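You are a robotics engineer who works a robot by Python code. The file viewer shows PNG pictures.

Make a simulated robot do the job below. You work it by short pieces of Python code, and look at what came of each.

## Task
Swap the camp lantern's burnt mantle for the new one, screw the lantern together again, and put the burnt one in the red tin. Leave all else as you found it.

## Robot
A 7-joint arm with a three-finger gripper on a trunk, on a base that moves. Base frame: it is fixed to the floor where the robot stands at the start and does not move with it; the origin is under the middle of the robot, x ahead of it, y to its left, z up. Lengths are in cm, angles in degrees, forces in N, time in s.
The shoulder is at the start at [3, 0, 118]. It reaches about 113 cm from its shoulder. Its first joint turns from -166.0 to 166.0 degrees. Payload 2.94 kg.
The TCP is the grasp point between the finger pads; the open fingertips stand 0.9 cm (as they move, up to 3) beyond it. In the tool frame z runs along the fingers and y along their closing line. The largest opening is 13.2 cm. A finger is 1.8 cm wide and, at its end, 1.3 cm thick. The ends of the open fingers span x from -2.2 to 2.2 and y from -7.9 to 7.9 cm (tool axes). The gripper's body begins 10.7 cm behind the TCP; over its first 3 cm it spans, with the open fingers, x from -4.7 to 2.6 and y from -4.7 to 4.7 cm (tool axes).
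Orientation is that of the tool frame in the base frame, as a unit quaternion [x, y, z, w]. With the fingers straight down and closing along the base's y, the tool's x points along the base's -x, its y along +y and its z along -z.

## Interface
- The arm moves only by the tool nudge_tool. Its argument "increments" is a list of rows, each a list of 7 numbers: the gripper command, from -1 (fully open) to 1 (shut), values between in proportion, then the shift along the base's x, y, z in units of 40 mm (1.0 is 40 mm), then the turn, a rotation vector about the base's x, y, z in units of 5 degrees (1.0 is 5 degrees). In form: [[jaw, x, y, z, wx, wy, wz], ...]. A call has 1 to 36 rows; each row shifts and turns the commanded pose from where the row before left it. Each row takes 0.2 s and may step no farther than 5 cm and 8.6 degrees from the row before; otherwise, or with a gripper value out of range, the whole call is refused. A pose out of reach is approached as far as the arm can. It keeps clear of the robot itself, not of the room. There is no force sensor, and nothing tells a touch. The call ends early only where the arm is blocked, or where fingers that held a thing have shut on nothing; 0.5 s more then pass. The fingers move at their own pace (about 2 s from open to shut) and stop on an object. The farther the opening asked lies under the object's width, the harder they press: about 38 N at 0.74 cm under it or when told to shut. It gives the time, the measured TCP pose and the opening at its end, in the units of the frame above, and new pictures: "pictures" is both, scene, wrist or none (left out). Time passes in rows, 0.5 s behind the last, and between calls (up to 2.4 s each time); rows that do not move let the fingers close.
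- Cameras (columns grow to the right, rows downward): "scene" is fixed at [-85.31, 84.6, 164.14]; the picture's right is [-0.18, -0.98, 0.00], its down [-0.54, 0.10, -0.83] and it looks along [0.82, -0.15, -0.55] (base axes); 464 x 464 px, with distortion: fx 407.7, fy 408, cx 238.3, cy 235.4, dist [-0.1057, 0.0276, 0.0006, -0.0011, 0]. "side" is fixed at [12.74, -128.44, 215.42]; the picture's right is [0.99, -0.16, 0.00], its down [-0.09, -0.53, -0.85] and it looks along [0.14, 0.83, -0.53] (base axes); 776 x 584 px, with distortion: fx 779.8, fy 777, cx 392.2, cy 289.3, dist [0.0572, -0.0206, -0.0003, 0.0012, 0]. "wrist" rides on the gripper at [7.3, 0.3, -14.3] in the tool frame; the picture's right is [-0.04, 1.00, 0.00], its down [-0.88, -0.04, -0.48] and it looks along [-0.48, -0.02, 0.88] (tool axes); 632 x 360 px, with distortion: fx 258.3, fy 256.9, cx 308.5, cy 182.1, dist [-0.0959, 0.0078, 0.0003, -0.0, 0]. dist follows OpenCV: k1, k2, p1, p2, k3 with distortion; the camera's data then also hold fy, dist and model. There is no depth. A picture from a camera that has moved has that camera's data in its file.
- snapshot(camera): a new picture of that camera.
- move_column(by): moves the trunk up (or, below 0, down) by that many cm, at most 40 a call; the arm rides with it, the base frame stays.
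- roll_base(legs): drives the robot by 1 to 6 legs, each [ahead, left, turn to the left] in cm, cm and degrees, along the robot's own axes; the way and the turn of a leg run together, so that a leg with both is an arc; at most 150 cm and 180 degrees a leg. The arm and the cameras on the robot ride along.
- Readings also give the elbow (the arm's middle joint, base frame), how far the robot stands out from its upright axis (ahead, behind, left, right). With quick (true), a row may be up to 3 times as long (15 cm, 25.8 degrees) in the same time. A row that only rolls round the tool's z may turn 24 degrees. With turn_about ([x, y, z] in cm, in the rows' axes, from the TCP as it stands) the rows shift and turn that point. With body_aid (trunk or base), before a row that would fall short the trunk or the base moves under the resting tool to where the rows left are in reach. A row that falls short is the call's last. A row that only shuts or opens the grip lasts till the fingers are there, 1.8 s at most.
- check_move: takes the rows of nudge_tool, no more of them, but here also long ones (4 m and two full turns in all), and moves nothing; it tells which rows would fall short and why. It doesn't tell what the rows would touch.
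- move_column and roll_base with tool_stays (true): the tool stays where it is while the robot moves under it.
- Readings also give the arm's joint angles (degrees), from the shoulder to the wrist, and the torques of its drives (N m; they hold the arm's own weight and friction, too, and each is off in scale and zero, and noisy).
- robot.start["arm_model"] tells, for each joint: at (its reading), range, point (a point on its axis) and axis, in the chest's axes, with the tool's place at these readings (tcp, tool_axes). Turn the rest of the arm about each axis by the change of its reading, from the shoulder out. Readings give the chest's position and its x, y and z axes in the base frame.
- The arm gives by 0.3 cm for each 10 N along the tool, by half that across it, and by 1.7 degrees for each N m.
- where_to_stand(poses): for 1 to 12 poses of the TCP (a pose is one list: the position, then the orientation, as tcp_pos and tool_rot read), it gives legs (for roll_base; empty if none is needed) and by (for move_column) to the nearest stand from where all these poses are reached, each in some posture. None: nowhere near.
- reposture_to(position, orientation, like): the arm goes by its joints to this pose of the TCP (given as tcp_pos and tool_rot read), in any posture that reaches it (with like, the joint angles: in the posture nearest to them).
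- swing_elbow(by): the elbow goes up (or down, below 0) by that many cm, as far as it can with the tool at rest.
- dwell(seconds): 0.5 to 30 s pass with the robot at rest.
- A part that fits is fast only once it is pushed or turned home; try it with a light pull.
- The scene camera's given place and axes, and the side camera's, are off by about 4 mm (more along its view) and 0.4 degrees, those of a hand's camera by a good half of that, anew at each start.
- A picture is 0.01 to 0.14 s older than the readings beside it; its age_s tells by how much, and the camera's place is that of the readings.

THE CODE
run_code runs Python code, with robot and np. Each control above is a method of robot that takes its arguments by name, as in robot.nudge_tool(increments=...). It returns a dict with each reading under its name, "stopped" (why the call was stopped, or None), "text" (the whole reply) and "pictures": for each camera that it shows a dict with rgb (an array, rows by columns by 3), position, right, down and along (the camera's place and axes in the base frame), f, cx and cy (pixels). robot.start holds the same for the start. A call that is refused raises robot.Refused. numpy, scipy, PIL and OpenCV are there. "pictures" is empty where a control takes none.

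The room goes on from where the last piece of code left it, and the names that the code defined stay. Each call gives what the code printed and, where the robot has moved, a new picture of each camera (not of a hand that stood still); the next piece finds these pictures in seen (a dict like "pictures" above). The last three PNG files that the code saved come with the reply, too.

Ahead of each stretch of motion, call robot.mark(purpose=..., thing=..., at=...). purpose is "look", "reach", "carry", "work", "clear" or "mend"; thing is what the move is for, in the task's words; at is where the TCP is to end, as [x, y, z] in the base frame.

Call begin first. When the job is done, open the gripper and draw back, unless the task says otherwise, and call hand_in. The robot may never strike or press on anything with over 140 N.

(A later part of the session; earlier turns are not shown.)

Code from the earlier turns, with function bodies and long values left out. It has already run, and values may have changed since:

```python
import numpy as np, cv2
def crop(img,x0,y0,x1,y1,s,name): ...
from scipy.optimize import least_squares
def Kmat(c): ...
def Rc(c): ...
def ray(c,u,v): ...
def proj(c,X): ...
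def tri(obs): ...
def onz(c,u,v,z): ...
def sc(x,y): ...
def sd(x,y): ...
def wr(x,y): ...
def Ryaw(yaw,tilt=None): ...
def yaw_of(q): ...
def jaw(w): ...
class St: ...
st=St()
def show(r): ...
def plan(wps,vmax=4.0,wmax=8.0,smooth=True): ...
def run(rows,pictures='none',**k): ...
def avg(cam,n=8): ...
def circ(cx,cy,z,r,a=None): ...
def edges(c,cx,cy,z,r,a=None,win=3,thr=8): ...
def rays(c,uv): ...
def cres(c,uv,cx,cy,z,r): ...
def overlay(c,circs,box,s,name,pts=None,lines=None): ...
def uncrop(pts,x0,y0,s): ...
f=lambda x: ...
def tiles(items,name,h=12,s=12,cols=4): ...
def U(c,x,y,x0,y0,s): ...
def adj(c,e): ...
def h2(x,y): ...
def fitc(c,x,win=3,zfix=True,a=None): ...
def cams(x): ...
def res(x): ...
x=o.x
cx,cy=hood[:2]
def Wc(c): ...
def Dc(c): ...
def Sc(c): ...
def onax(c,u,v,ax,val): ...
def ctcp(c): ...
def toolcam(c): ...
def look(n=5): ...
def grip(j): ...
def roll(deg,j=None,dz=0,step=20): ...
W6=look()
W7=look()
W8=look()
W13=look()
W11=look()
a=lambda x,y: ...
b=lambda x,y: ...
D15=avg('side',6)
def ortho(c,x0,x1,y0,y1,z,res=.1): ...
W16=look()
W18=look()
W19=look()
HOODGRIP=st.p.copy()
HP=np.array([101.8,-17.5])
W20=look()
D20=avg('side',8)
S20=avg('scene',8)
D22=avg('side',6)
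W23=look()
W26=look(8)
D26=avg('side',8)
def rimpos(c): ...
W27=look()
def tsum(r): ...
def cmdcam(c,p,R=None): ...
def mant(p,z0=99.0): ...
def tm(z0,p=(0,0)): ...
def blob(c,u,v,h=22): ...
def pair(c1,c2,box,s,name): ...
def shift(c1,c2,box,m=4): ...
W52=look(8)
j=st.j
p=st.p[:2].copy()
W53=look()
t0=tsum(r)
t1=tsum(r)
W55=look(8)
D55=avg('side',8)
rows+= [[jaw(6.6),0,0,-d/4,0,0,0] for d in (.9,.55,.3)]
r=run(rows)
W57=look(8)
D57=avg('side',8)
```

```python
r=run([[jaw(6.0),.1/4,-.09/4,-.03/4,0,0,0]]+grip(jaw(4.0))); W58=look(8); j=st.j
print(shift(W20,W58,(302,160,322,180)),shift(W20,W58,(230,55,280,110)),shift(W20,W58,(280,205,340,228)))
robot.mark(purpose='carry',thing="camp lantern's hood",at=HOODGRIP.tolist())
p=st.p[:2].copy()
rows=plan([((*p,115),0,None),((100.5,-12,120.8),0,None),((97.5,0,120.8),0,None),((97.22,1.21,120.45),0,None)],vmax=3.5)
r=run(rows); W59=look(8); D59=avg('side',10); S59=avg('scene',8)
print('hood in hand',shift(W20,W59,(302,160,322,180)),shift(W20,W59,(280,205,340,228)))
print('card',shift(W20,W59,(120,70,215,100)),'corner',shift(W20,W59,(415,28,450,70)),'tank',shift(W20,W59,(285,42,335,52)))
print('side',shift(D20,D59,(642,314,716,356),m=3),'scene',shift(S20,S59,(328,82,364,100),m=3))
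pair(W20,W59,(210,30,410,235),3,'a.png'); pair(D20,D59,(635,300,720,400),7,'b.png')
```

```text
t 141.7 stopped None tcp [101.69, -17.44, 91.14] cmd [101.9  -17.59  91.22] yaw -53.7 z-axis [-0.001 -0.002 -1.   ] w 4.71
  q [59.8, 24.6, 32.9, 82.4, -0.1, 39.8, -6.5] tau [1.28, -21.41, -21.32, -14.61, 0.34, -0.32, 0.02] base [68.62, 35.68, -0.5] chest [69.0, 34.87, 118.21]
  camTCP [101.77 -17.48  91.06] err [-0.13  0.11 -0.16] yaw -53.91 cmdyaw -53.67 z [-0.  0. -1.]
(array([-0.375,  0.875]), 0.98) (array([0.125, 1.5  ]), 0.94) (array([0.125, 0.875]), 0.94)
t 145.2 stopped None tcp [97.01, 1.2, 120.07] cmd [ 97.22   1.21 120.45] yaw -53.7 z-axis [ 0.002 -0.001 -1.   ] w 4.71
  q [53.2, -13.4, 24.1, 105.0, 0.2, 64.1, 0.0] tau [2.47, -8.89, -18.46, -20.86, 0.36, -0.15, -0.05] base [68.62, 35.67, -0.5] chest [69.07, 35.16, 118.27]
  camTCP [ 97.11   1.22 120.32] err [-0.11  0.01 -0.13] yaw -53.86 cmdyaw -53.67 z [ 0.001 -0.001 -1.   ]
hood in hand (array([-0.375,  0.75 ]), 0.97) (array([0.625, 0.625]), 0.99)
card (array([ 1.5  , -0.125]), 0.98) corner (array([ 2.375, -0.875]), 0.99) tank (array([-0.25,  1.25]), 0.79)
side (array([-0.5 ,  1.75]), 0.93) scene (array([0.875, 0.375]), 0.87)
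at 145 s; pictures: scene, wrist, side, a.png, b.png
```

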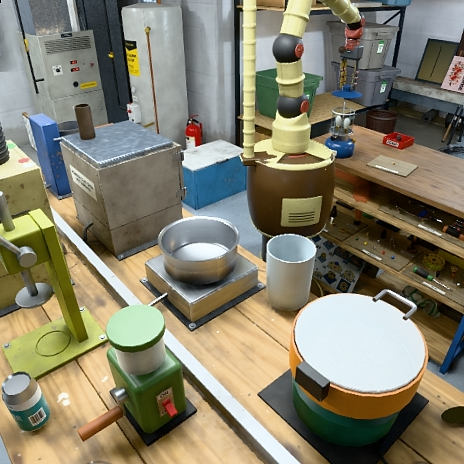

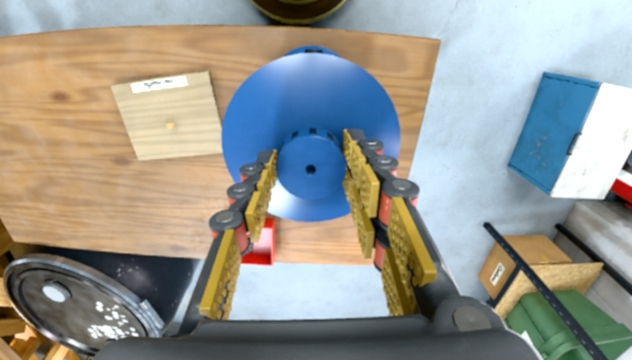

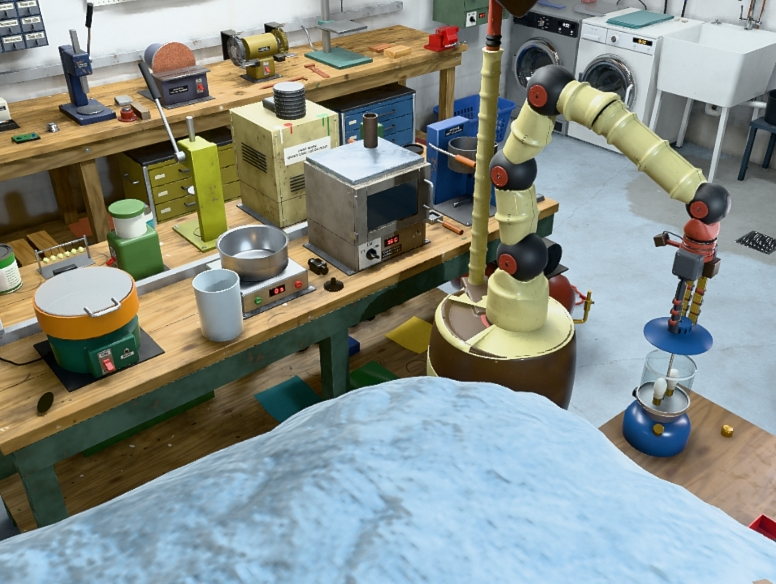

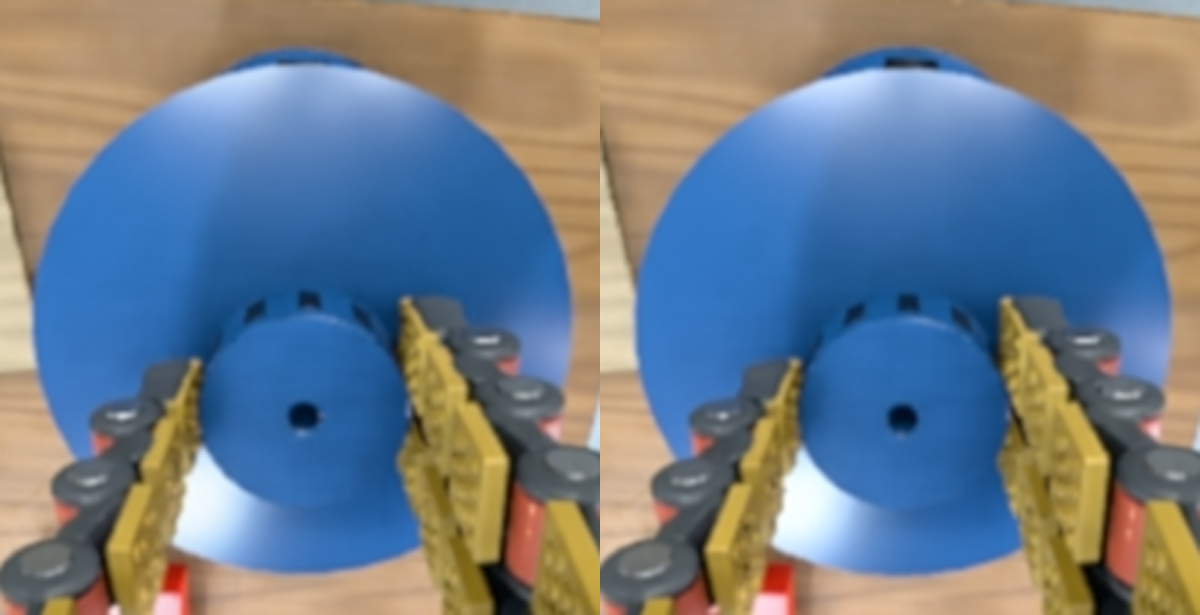

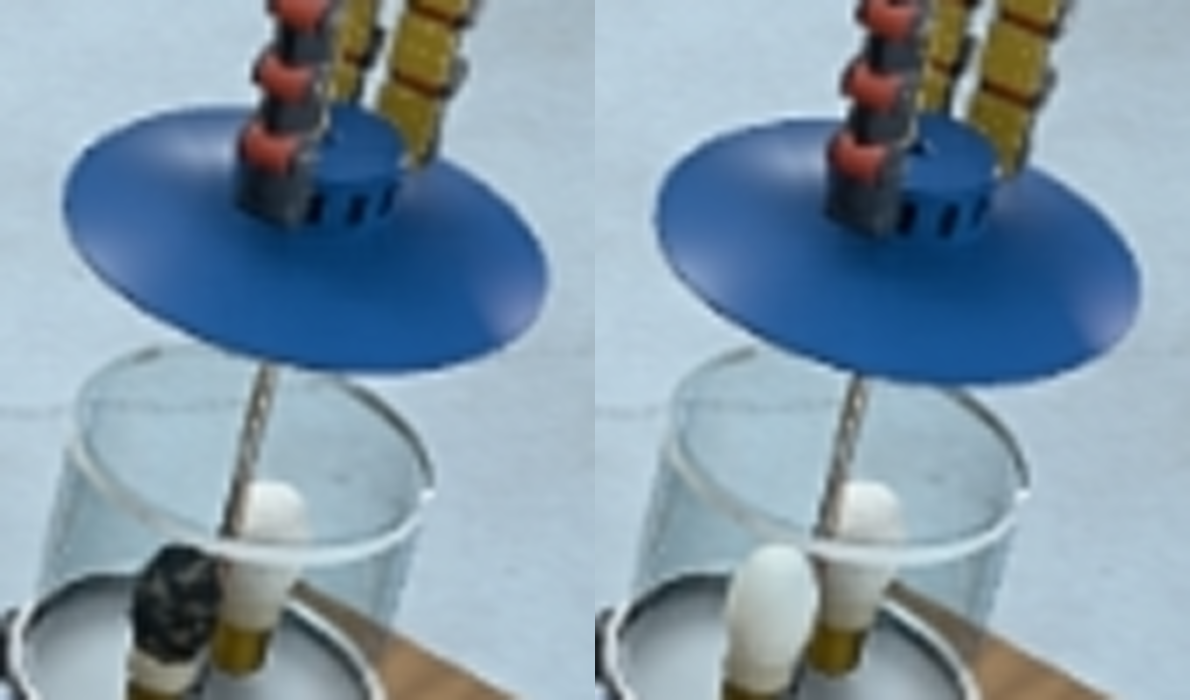

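```python
def solve3(X,obs,zprior=None):
    A=[];b=[]
    for c,s,sg in obs:
        J=np.stack([(proj(c,np.array(X)+.1*e)-proj(c,X))/.1 for e in np.eye(3)],1); A.append(J/sg); b.append(np.array(s)/sg)
    if zprior: A.append(np.array([[0,0,1/zprior[1]]])); b.append([zprior[0]/zprior[1]])
    return np.linalg.lstsq(np.vstack(A),np.concatenate(b),rcond=None)[0]
print(solve3([97.2,1.2,115.4],[(Dc(D59),[-.5,1.75],.15),(Sc(S59),[.875,.375],.25)]))
print(fitc(Dc(D20),[cx,cy,115.35,7.2])[0],fitc(Dc(D59),[cx,cy,115.35,7.2])[0])
print(fitc(toolcam(W20),[0,0,5.1,7.2])[0],fitc(toolcam(W59),[0,0,5.1,7.2])[0],fitc(toolcam(W19),[0,0,5.1,7.2])[0])
# hand pose from table features
CP={'c1':x[22:25],'c2':x[25:28],'c3':x[28:31],'c4':x[31:34]}
def relpose(c1,c2,feats):
    A=Wc(c1); Xs=[];ob=[]
    for (u,v,z) in feats:
        s,q=shift(c1,c2,(int(u)-9,int(v)-9,int(u)+9,int(v)+9)); 
        if q>.85: Xs.append(onz(A,u,v,z)); ob.append(proj(A,Xs[-1])+s)
    Xs=np.array(Xs); ob=np.array(ob)
    o=least_squares(lambda e:(proj(adj(A,e),Xs)-ob).ravel(),np.zeros(6)); B=adj(A,o.x)
    d=ctcp(B)[0]-ctcp(A)[0]; return d,ctcp(B)[1][:,2]-ctcp(A)[1][:,2],len(Xs),np.abs(o.fun).max()
feats=[(110,86,85.9),(207,71,85.9),(137,160,85.9),(132,89,85.9),(184,80,85.9),(437,41,85.3),(271,263,89),(543,74,25),(508,166,0),(548,197,25),(572,146,20),(53,290,50),(95,328,50),(604,197,25),(58,96,85.3),(484,224,0),(495,275,20)]
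print(relpose(W20,W59,feats))
```

```text
[-0.267 -0.381 -0.171]
[ 97.331   1.249 115.35    7.215] [ 96.938   0.654 115.35    7.214]
[-0.026  0.076  5.1    7.189] [-0.115  0.087  5.1    7.173] [-0.024  0.074  5.1    7.188]
(array([-0.251, -0.318, -0.101]), array([-0.,  0., -0.]), 17, np.float64(0.37188673647315795))
at 145 s; pictures: none, as the robot has not moved
```

```python
def hoodpos(Wn,Dn,zt):
    # hood centre from the side camera, for a given rim height
    return fitc(Dc(Dn),[cx,cy,zt,7.22])[0]
def pnp(cref,pref,c2,feats):
    """hand pose of c2 from table and floor features, relative to picture cref taken at pref"""
    A=cmdcam(cref,pref); B0=Wc(c2); Xs=[];ob=[]
    for (u,v,z) in feats:
        X=onz(A,u,v,z); h=.04*np.linalg.norm(X-A['position']); res=h/24
        I1=ortho(A,X[0]-h,X[0]+h,X[1]-h,X[1]+h,z,res).astype(np.float32); I2=ortho(B0,X[0]-1.4*h,X[0]+1.4*h,X[1]-1.4*h,X[1]+1.4*h,z,res).astype(np.float32)
        R=cv2.matchTemplate(I2,I1,cv2.TM_CCOEFF_NORMED); _,q,_,l=cv2.minMaxLoc(R)
        if q<.88 or min(l)==0 or l[0]==R.shape[1]-1 or l[1]==R.shape[0]-1: continue
        sx=.5*(R[l[1],l[0]-1]-R[l[1],l[0]+1])/(R[l[1],l[0]-1]-2*q+R[l[1],l[0]+1]); sy=.5*(R[l[1]-1,l[0]]-R[l[1]+1,l[0]])/(R[l[1]-1,l[0]]-2*q+R[l[1]+1,l[0]])
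        d=np.array([(l[0]+sx)*res-.4*h,-((l[1]+sy)*res-.4*h),0]); Xs.append(X); ob.append(proj(B0,X+d))
    Xs=np.array(Xs); ob=np.array(ob)
    o=least_squares(lambda e:np.r_[(proj(adj(B0,e),Xs)-ob).ravel()/.25,e[:3]/.12,e[3:]/.15],np.zeros(6),loss='soft_l1'); B=adj(c2,o.x)
    p,R=ctcp(B); return p,R,len(Xs)
r=run([[j,.12/4,.2/4,-.7/4,0,0,0],[j,0,0,-.9/4,0,0,0],[j,0,0,-.55/4,0,0,0]]); W60=look(8); D60=avg('side',10); S60=avg('scene',8)
PREF=np.array([97.25,1.3,120.4])
for nm,c in (('W19',W19),('W18',W18),('W59',W59),('W60',W60)):
    p,R,n=pnp(W20,PREF,c,feats); zz={'W18':7.1}.get(nm,5.1); h=fitc(toolcam(c),[0,0,zz,7.2])[0]; print(nm,p,R[:,2],n,'hood',p+R@h[:3])
print(hoodpos(W60,D60,113.05),hoodpos(W60,D60,113.2))
```

```text
t 146.2 stopped None tcp [97.16, 1.55, 117.9] cmd [ 97.34   1.41 118.3 ] yaw -53.7 z-axis [ 0.001  0.002 -1.   ] w 4.71
  q [52.8, -13.2, 25.5, 106.3, 0.3, 61.3, 0.3] tau [1.9, -9.89, -18.41, -19.91, 0.31, -0.21, -0.07] base [68.62, 35.68, -0.5] chest [69.1, 35.11, 118.27]
  camTCP [ 97.25   1.37 118.12] err [-0.09 -0.04 -0.18] yaw -53.87 cmdyaw -53.67 z [ 0.004  0.003 -1.   ]
W19 [ 97.244   1.277 112.42 ] [ 0.003 -0.001 -1.   ] 15 hood [ 97.333   1.295 107.32 ]
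W18 [ 97.238   1.19  114.494] [-0. -0. -1.] 15 hood [ 97.253   1.298 107.394]
W59 [ 97.008   0.997 120.319] [ 0.003 -0.002 -1.   ] 17 hood [ 97.163   0.947 115.22 ]
W60 [ 97.246   1.359 118.112] [ 0.002  0.003 -1.   ] 15 hood [ 97.391   1.329 113.012]
[ 97.294   1.257 113.05    7.24 ] [ 97.166   1.067 113.2     7.23 ]
at 146 s; pictures: scene, wrist, side
```

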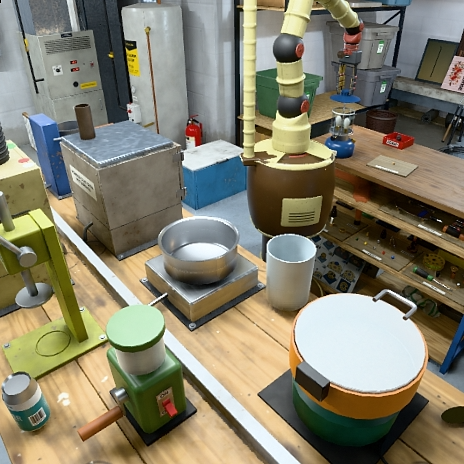

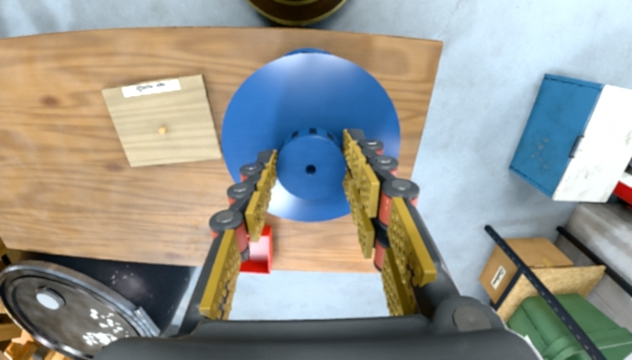

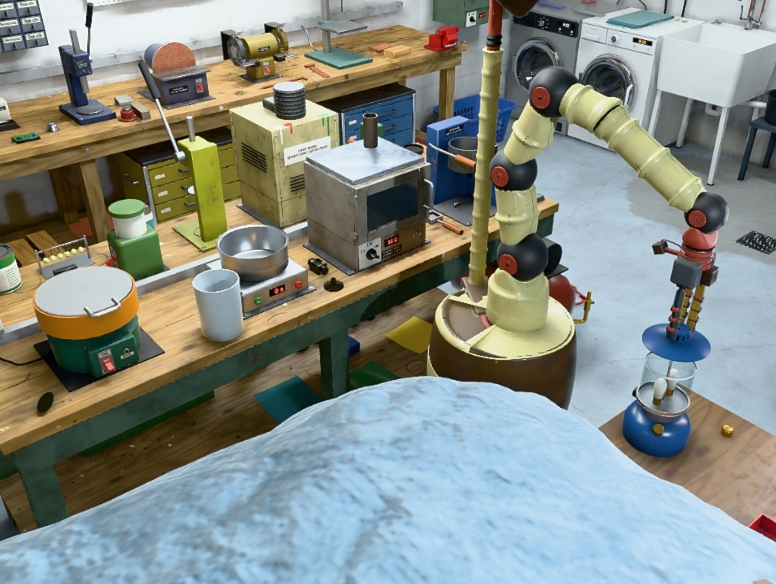

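```python
HT=np.array([97.29,1.30])
def hoodnow(c):
    p,R,n=pnp(W20,PREF,c,feats); h=fitc(toolcam(c),[0,0,5.1,7.2])[0]; X=p+R@h[:3]; print('   hand',p,n,'inhand',h,'hood',X); return X
X=np.array([97.39,1.33]); tprev=tsum(r); ok=True
for zt in (116.1,114.6,113.6):
    c=np.clip((HT-X[:2])*.8,-.15,.15); dz=zt-st.p[2]
    r=run([[j,c[0]/4,c[1]/4,.25*dz/4,0,0,0]]+[[j,0,0,f*dz/4,0,0,0] for f in (.35,.25,.15)]); Wn=look(6); X=hoodnow(Wn); print('   dtau',tsum(r)-tprev)
    if tsum(r)-tprev>4.5: ok=False; break
    tprev=tsum(r)
W61=Wn; crop(W61['rgb'],260,115,360,215,9,'a.png'); D61=avg('side',8); crop(D61['rgb'],630,320,720,410,10,'b.png')
```

```text
t 147.6 stopped None tcp [97.05, 1.43, 115.85] cmd [ 97.26   1.39 116.1 ] yaw -53.7 z-axis [ 0.  0. -1.] w 4.71
  q [52.9, -12.8, 26.9, 107.4, 0.2, 58.4, 0.2] tau [0.98, -9.18, -18.16, -20.09, 0.32, 0.1, -0.02] base [68.62, 35.68, -0.5] chest [68.99, 35.01, 118.25]
  camTCP [ 97.12   1.46 115.88] err [-0.14  0.08 -0.22] yaw -53.86 cmdyaw -53.67 z [ 0.003  0.001 -1.   ]
   hand [ 97.124   1.393 115.928] 15 inhand [-0.122  0.084  5.1    7.173] hood [ 97.272   1.349 110.829]
   dtau 0.7800000000000011
t 148.7 stopped None tcp [97.21, 1.41, 114.3] cmd [ 97.27   1.35 114.6 ] yaw -53.8 z-axis [ 0.001  0.002 -1.   ] w 4.71
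  q [52.8, -12.2, 27.8, 107.8, 0.2, 56.5, 0.3] tau [0.92, -9.61, -18.86, -20.09, 0.38, -0.18, 0.0] base [68.62, 35.68, -0.5] chest [68.97, 35.02, 118.25]
  camTCP [ 97.05   1.2  114.5 ] err [-0.22 -0.15 -0.1 ] yaw -53.95 cmdyaw -53.67 z [ 0.001  0.001 -1.   ]
   hand [ 97.221   1.308 114.508] 15 inhand [-0.114  0.086  5.1    7.169] hood [ 97.361   1.279 109.408]
   dtau -1.1300000000000026
t 149.9 stopped None tcp [97.01, 1.37, 113.31] cmd [ 97.22   1.36 113.6 ] yaw -53.8 z-axis [ 0.003  0.001 -1.   ] w 4.71
  q [53.0, -12.0, 28.5, 108.3, 0.3, 55.1, 0.0] tau [1.15, -10.44, -18.42, -19.14, 0.13, -0.24, 0.02] base [68.62, 35.68, -0.5] chest [69.0, 35.01, 118.25]
  camTCP [ 97.01   1.27 113.47] err [-0.21 -0.1  -0.13] yaw -53.92 cmdyaw -53.67 z [ 0.004  0.002 -1.   ]
   hand [ 97.156   1.298 113.465] 15 inhand [-0.117  0.083  5.1    7.171] hood [ 97.299   1.264 108.365]
   dtau 0.5600000000000023
at 150 s; pictures: scene, wrist, side, a.png, b.png
```

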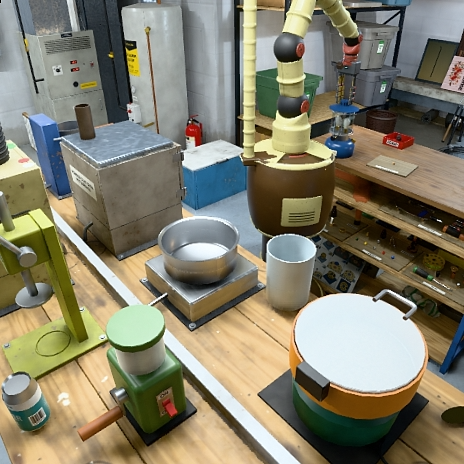

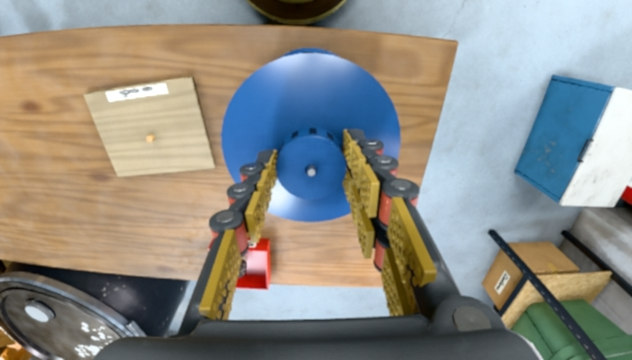

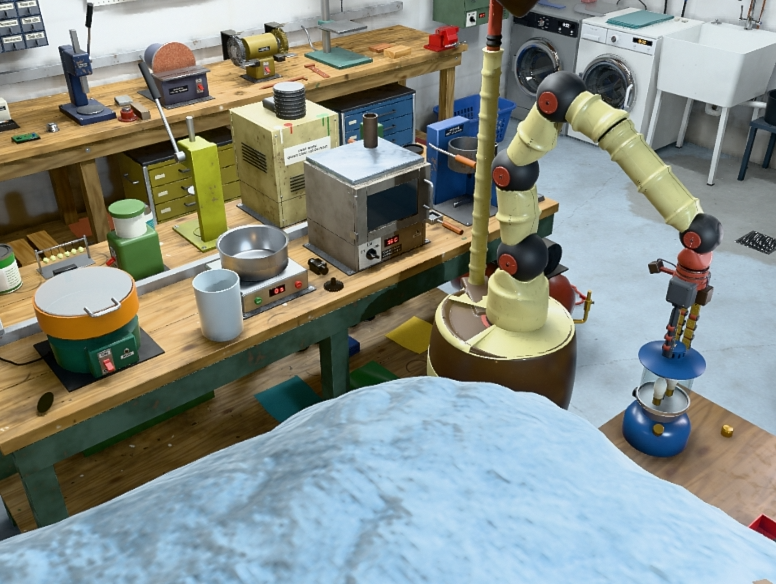

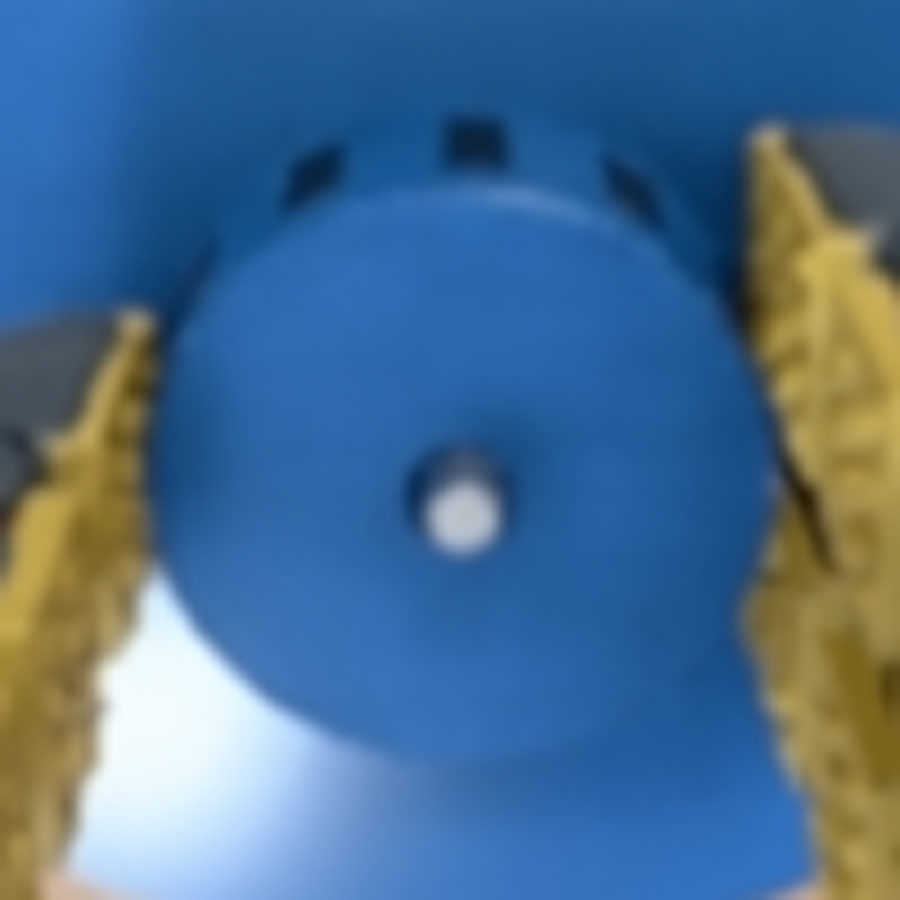

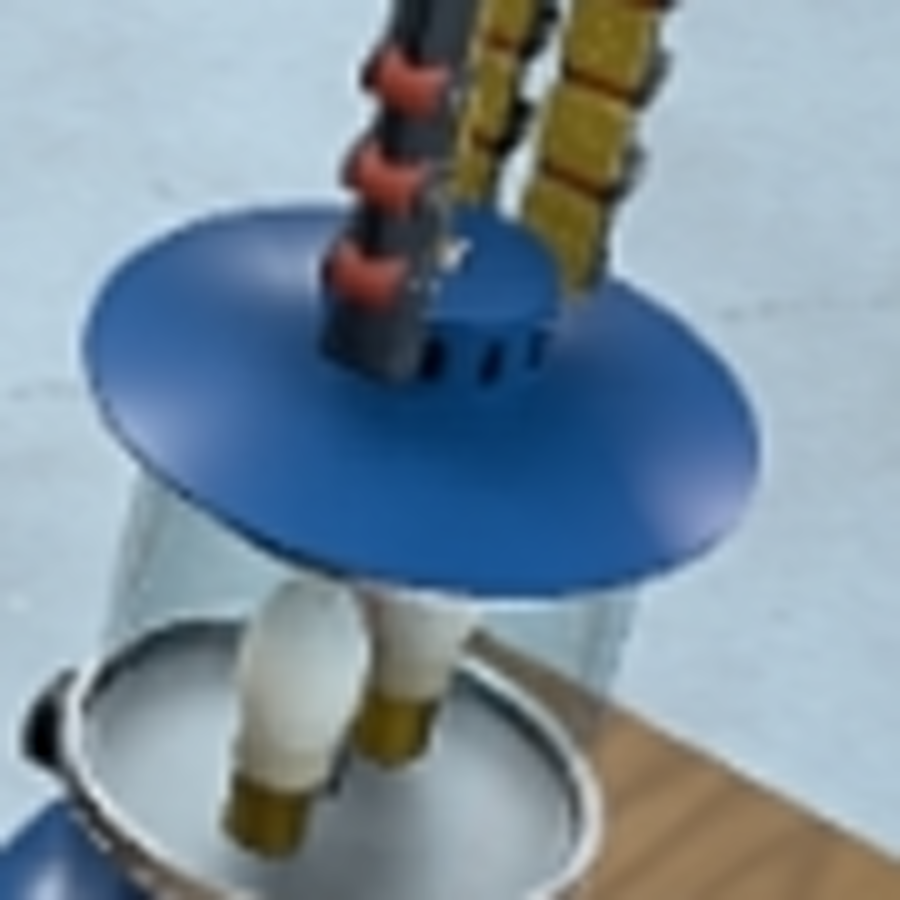

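```python
t0=tsum(r)
r=run([[j,0,.02/4,-.35/4,0,0,0]]+[[j,0,0,-d/4,0,0,0] for d in (.3,.2)]); print(tsum(r)-t0)
if tsum(r)-t0<4.5:
    r=run([[j,0,0,-d/4,0,0,0] for d in (.17,.13)]); print(tsum(r)-t0)
W62=look(8); hoodnow(W62); D62=avg('side',10); print(hoodpos(W62,D62,107.346))
pair(W19,W62,(275,125,345,205),9,'a.png')
```

```text
t 150.7 stopped None tcp [97.03, 1.37, 112.54] cmd [ 97.22   1.38 112.75] yaw -53.7 z-axis [ 0.002 -0.005 -1.   ] w 4.71
  q [52.7, -12.0, 29.1, 108.8, 0.0, 53.7, 0.5] tau [0.42, -9.32, -17.82, -18.04, 0.8, 0.75, -0.04] base [68.62, 35.67, -0.5] chest [68.99, 34.96, 118.25]
2.8200000000000003
t 151.4 stopped None tcp [97.01, 1.49, 112.45] cmd [ 97.22   1.38 112.45] yaw -53.7 z-axis [-0.001 -0.002 -1.   ] w 4.71
  q [52.8, -11.7, 29.1, 108.7, 0.0, 53.8, 0.5] tau [2.09, -9.59, -16.84, -16.81, 0.38, 0.2, -0.01] base [68.62, 35.68, -0.5] chest [69.0, 35.01, 118.26]
4.760000000000005
  camTCP [ 97.19   1.36 112.44] err [-0.03 -0.03 -0.01] yaw -53.78 cmdyaw -53.67 z [-0.002 -0.001 -1.   ]
   hand [ 97.196   1.387 112.492] 15 inhand [-0.105  0.083  5.1    7.168] hood [ 97.312   1.349 107.392]
[ 97.245   1.251 107.346   7.237]
at 151 s; pictures: scene, wrist, side, a.png
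```

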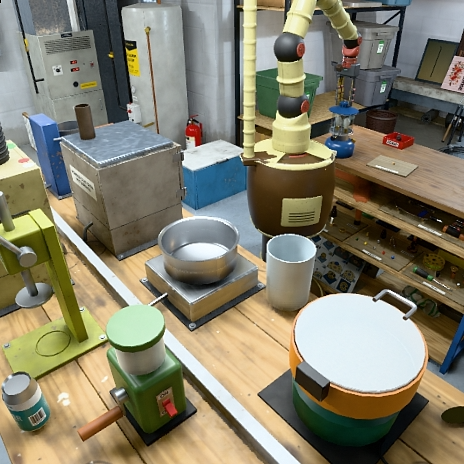

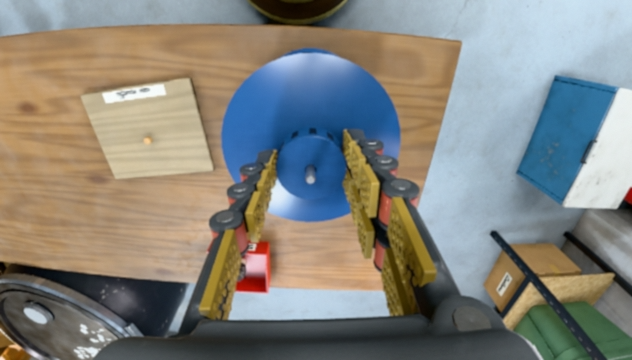

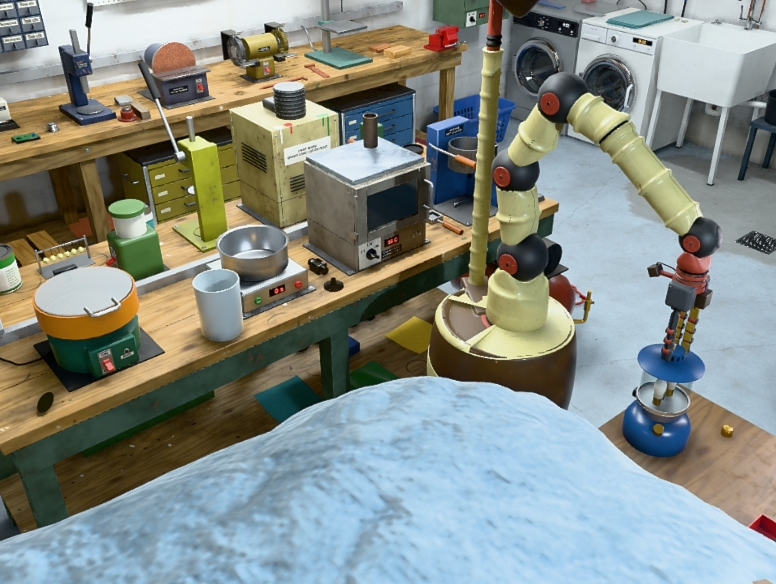

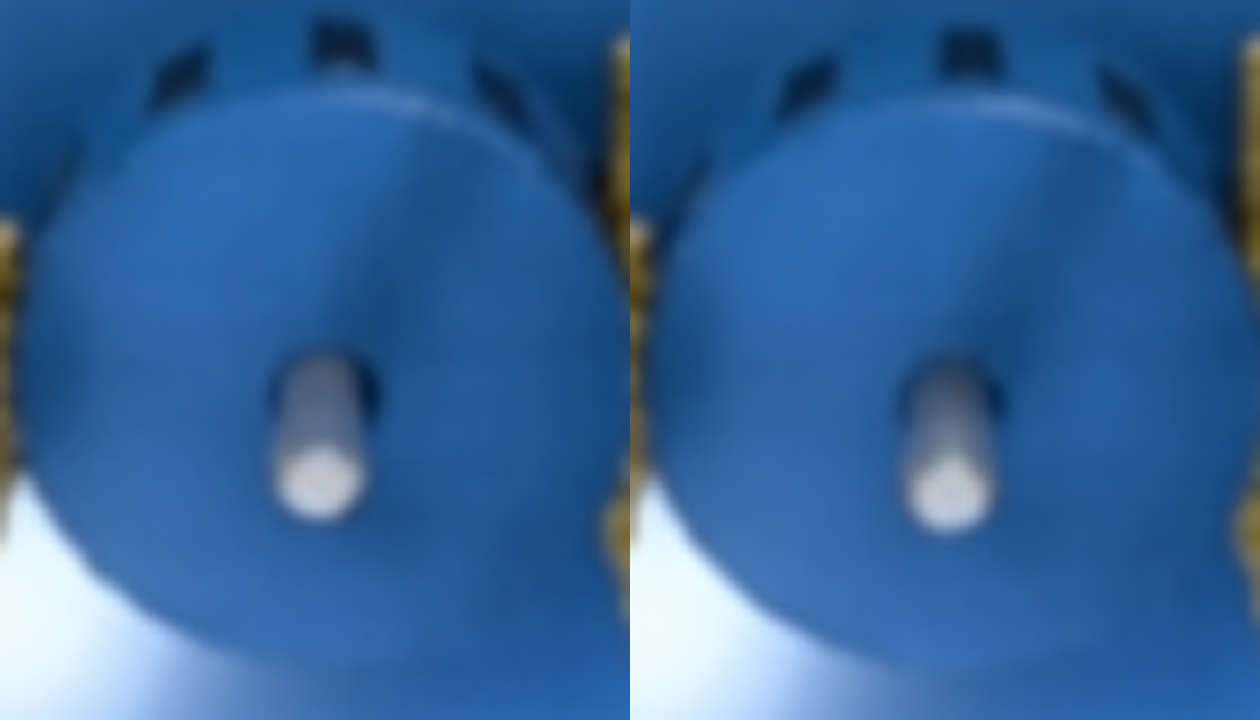

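```python
robot.mark(purpose='clear',thing="camp lantern's hood",at=[97.22,1.38,118])
r=run([[j,0,0,.1/4,0,0,0]]+grip(jaw(6.5))); W63=look()
NC=np.array([114.65,-.92])
robot.mark(purpose='reach',thing="camp lantern's top nut",at=[*NC,88.85])
rows=plan([((97.22,1.38,116.5),0,None),((99,1.1,118.7),8,None),((106,.2,119),26,jaw(5.5)),((112,-.6,116),26,jaw(4.5)),((*NC,108),30,None),((*NC,97),23.67,None),((*NC,91.5),0,None)],vmax=4,wmax=8.4)
rows+=[[jaw(4.5),0,0,-d/4,0,0,0] for d in (1.3,.9,.45)]
r=run(rows); W64=look(8); D64=avg('side',10); print(hoodpos(W64,D64,107.346))
nc=[(0,.06,3.35,1.25),(0,.06,1.55,1.25)]
overlay(toolcam(W64),nc,(260,110,360,205),10,'a.png'); overlay(toolcam(W16),nc,(260,110,360,205),10,'b.png'); pair(D15,D64,(630,330,712,425),8,'c.png')
```

```text
t 152.5 stopped None tcp [97.08, 1.44, 112.45] cmd [ 97.22   1.38 112.55] yaw -53.7 z-axis [-0.001 -0.002 -1.   ] w 6.52
  q [52.8, -11.7, 29.2, 108.7, 0.0, 53.7, 0.5] tau [1.83, -9.85, -18.26, -18.53, 0.31, -0.11, -0.04] base [68.62, 35.68, -0.5] chest [68.99, 35.02, 118.25]
  camTCP [ 97.1    1.39 112.44] err [-0.12  0.01 -0.11] yaw -53.83 cmdyaw -53.67 z [-0.001 -0.001 -1.   ]
t 157.0 stopped None tcp [114.53, -0.89, 88.63] cmd [114.65  -0.92  88.85] yaw 59.7 z-axis [-0.002  0.003 -1.   ] w 4.62
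  q [39.8, 20.8, 36.9, 88.3, 0.3, 33.8, -100.4] tau [1.51, -20.91, -21.46, -14.09, 0.16, -0.15, 0.03] base [68.62, 35.68, -0.5] chest [69.29, 35.05, 118.28]
  camTCP [114.71  -0.96  88.61] err [ 0.06 -0.04 -0.24] yaw 59.87 cmdyaw 60.00 z [-0.001  0.001 -1.   ]
[ 97.21    1.282 107.346   7.224]
at 157 s; pictures: scene, wrist, side, a.png, b.png, c.png
```

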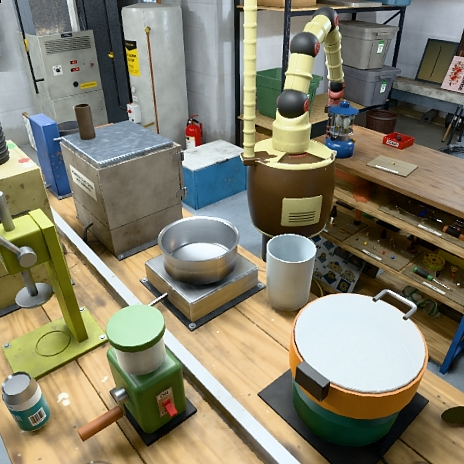

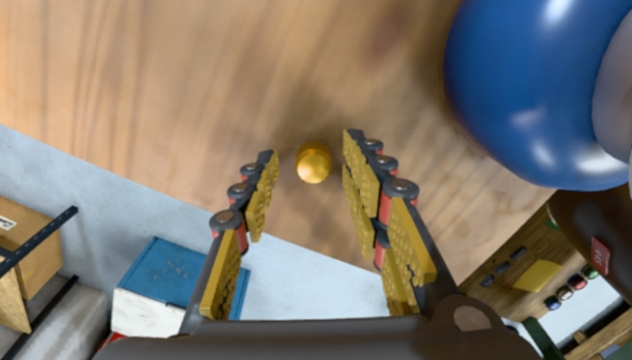

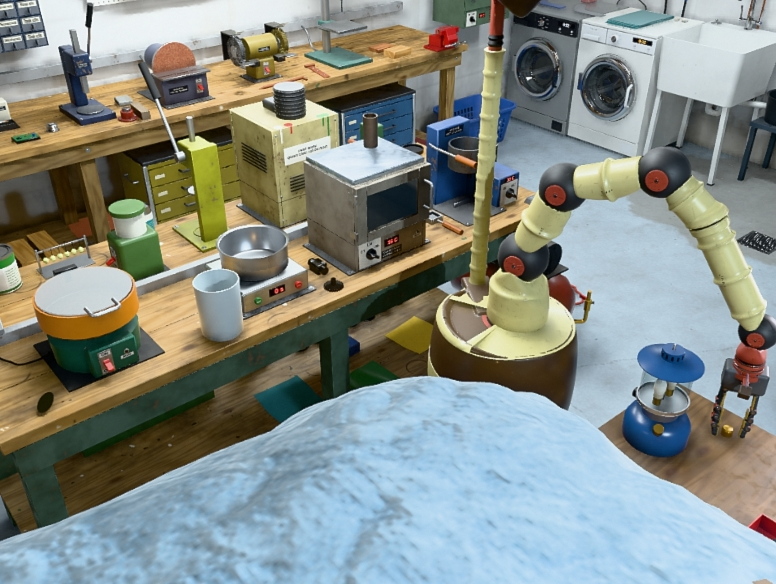

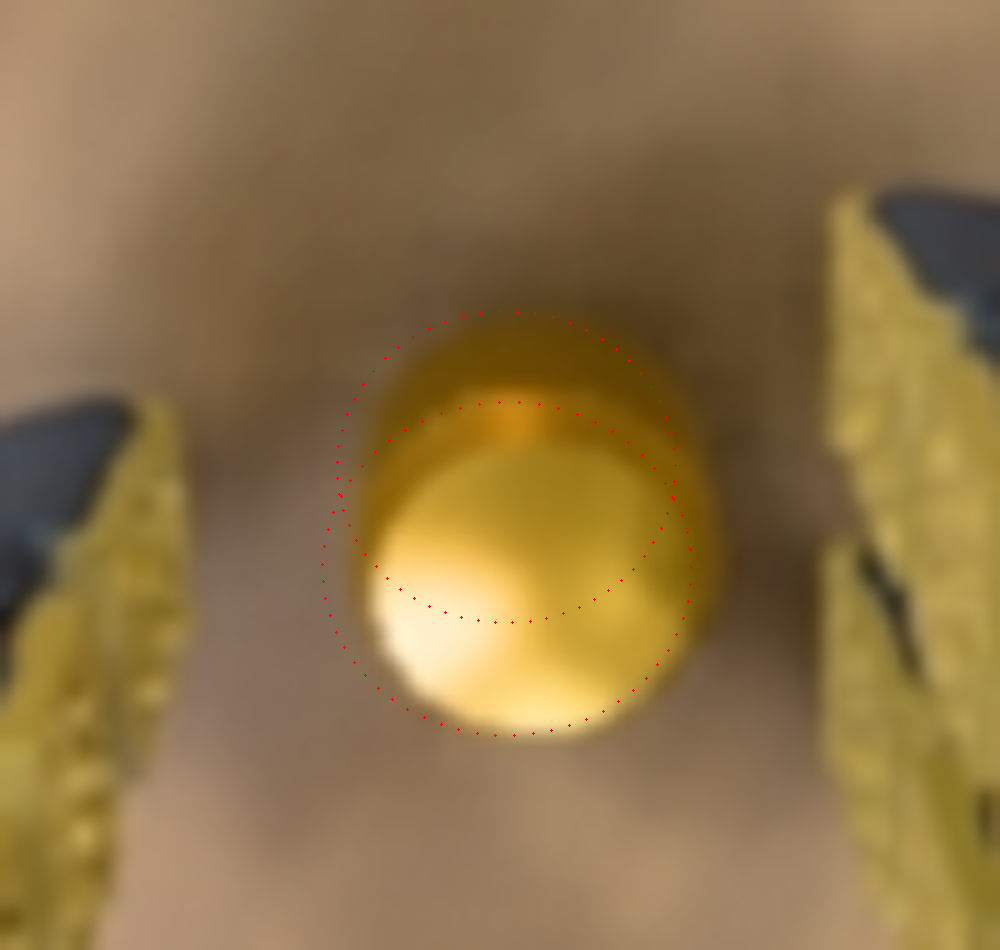

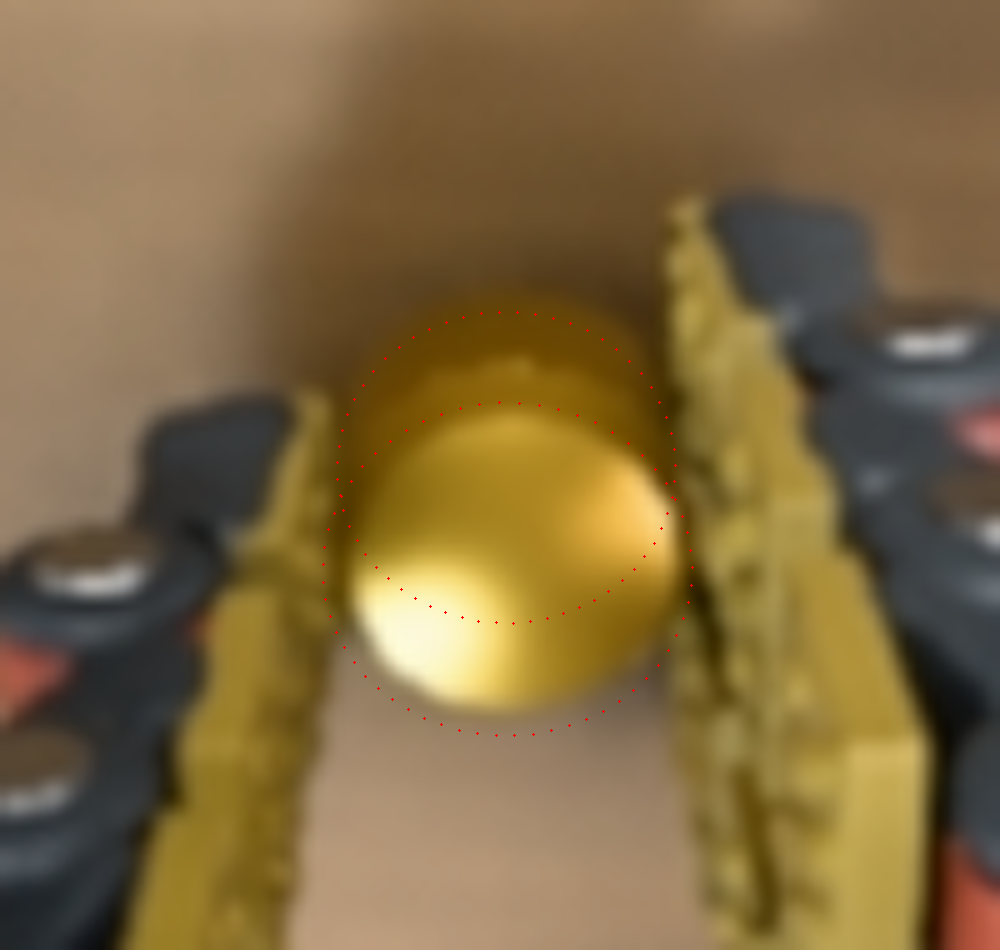

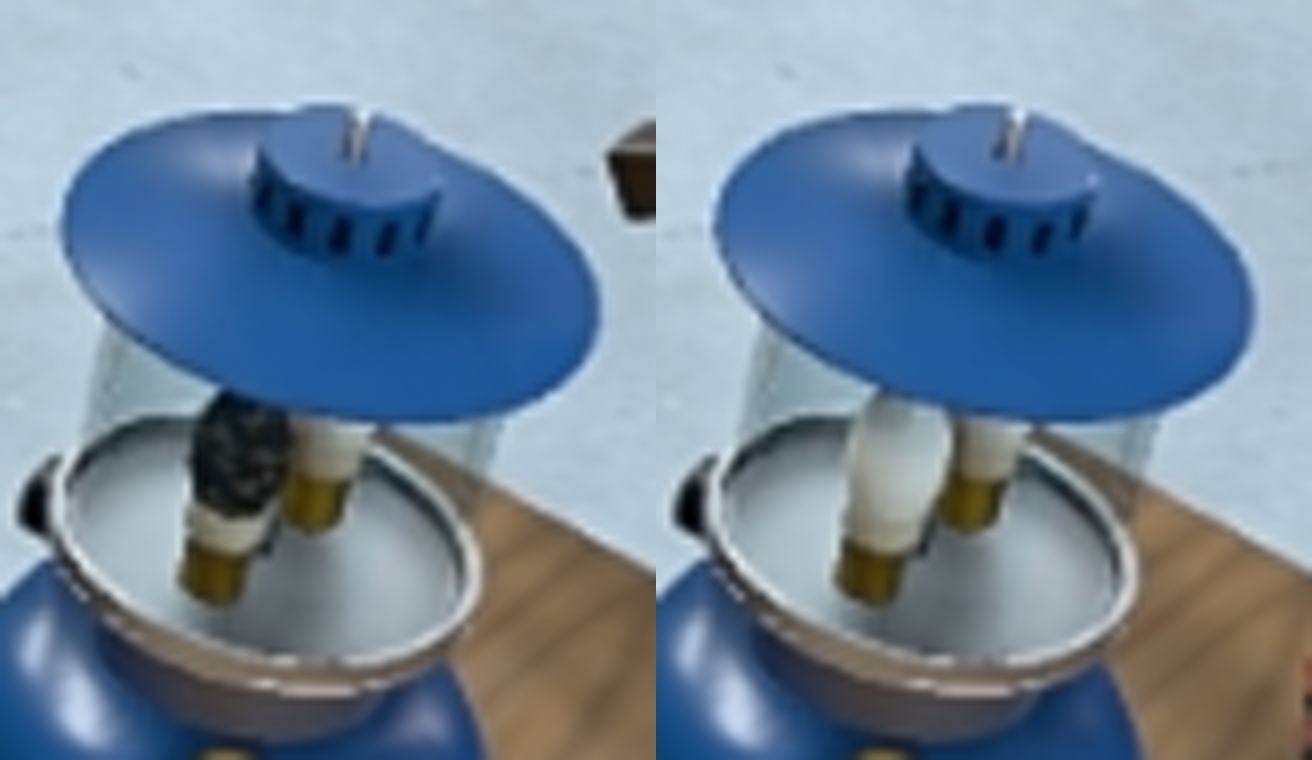

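```python
r=run([[jaw(3.8),-.12/4,.07/4,0,0,0,0]]+grip(1)); W65=look(8)
overlay(toolcam(W65),nc,(260,110,360,205),10,'a.png')
robot.mark(purpose='carry',thing="camp lantern's top nut",at=[97.27,1.25,115])
p=st.p[:2].copy()
rows=plan([((*p,106),20,None),((113.5,-.8,113),14,None),((108,0,118.7),14,None),((98.5,1.1,118.7),6.33,None),((97.29,1.24,118),0,None),((97.29,1.24,116.6),0,None)],vmax=3.6,wmax=8.4)
if 2.3<r['gripper_width']<2.65:
    r=run(rows); W66=look(8); D66=avg('side',10)
    overlay(toolcam(W66),nc,(260,100,360,205),10,'b.png'); crop(D66['rgb'],645,305,715,375,14,'c.png')
    for nm,c,zz in (('W6',W6,7.1),('W7',W7,7.1),('W8',W8,7.24),('W13',W13,7.54),('W11',W11,7.75),('W18',W18,7.1),('W66',W66,9.15)):
        print(nm,fitc(toolcam(c),[0,0,zz,7.2])[0])
```

```text
t 158.1 stopped None tcp [114.32, -0.76, 88.49] cmd [114.53  -0.85  88.85] yaw 59.7 z-axis [-0.002  0.003 -1.   ] w 2.48
  q [39.8, 20.7, 37.0, 88.5, 0.3, 33.8, -100.5] tau [1.9, -20.54, -21.43, -14.32, 0.2, -0.15, -0.04] base [68.62, 35.68, -0.5] chest [69.28, 35.06, 118.28]
  camTCP [114.46  -0.8   88.66] err [-0.07  0.05 -0.19] yaw 59.81 cmdyaw 60.00 z [-0.002  0.005 -1.   ]
t 161.8 stopped None tcp [96.99, 1.28, 116.25] cmd [ 97.29   1.24 116.6 ] yaw 114.4 z-axis [ 0.001  0.002 -1.   ] w 2.48
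  q [53.0, -12.6, 26.5, 107.0, 0.3, 59.1, -168.2] tau [1.61, -9.24, -18.31, -19.71, 0.28, -0.07, 0.05] base [68.62, 35.68, -0.5] chest [68.86, 35.19, 118.18]
  camTCP [ 97.16   1.29 116.36] err [-0.13  0.05 -0.24] yaw 114.43 cmdyaw 114.33 z [ 0.001  0.002 -1.   ]
W6 [-0.033  0.048  7.1    7.191]
W7 [-0.003  0.027  7.1    7.199]
W8 [-0.035  0.007  7.24   7.221]
W13 [-0.011  0.028  7.54   7.215]
W11 [0.078 0.134 7.75  7.172]
W18 [0.08  0.077 7.1   7.157]
W66 [-0.024  0.051  9.15   7.226]
at 162 s; pictures: scene, wrist, side, a.png, b.png, c.png
```

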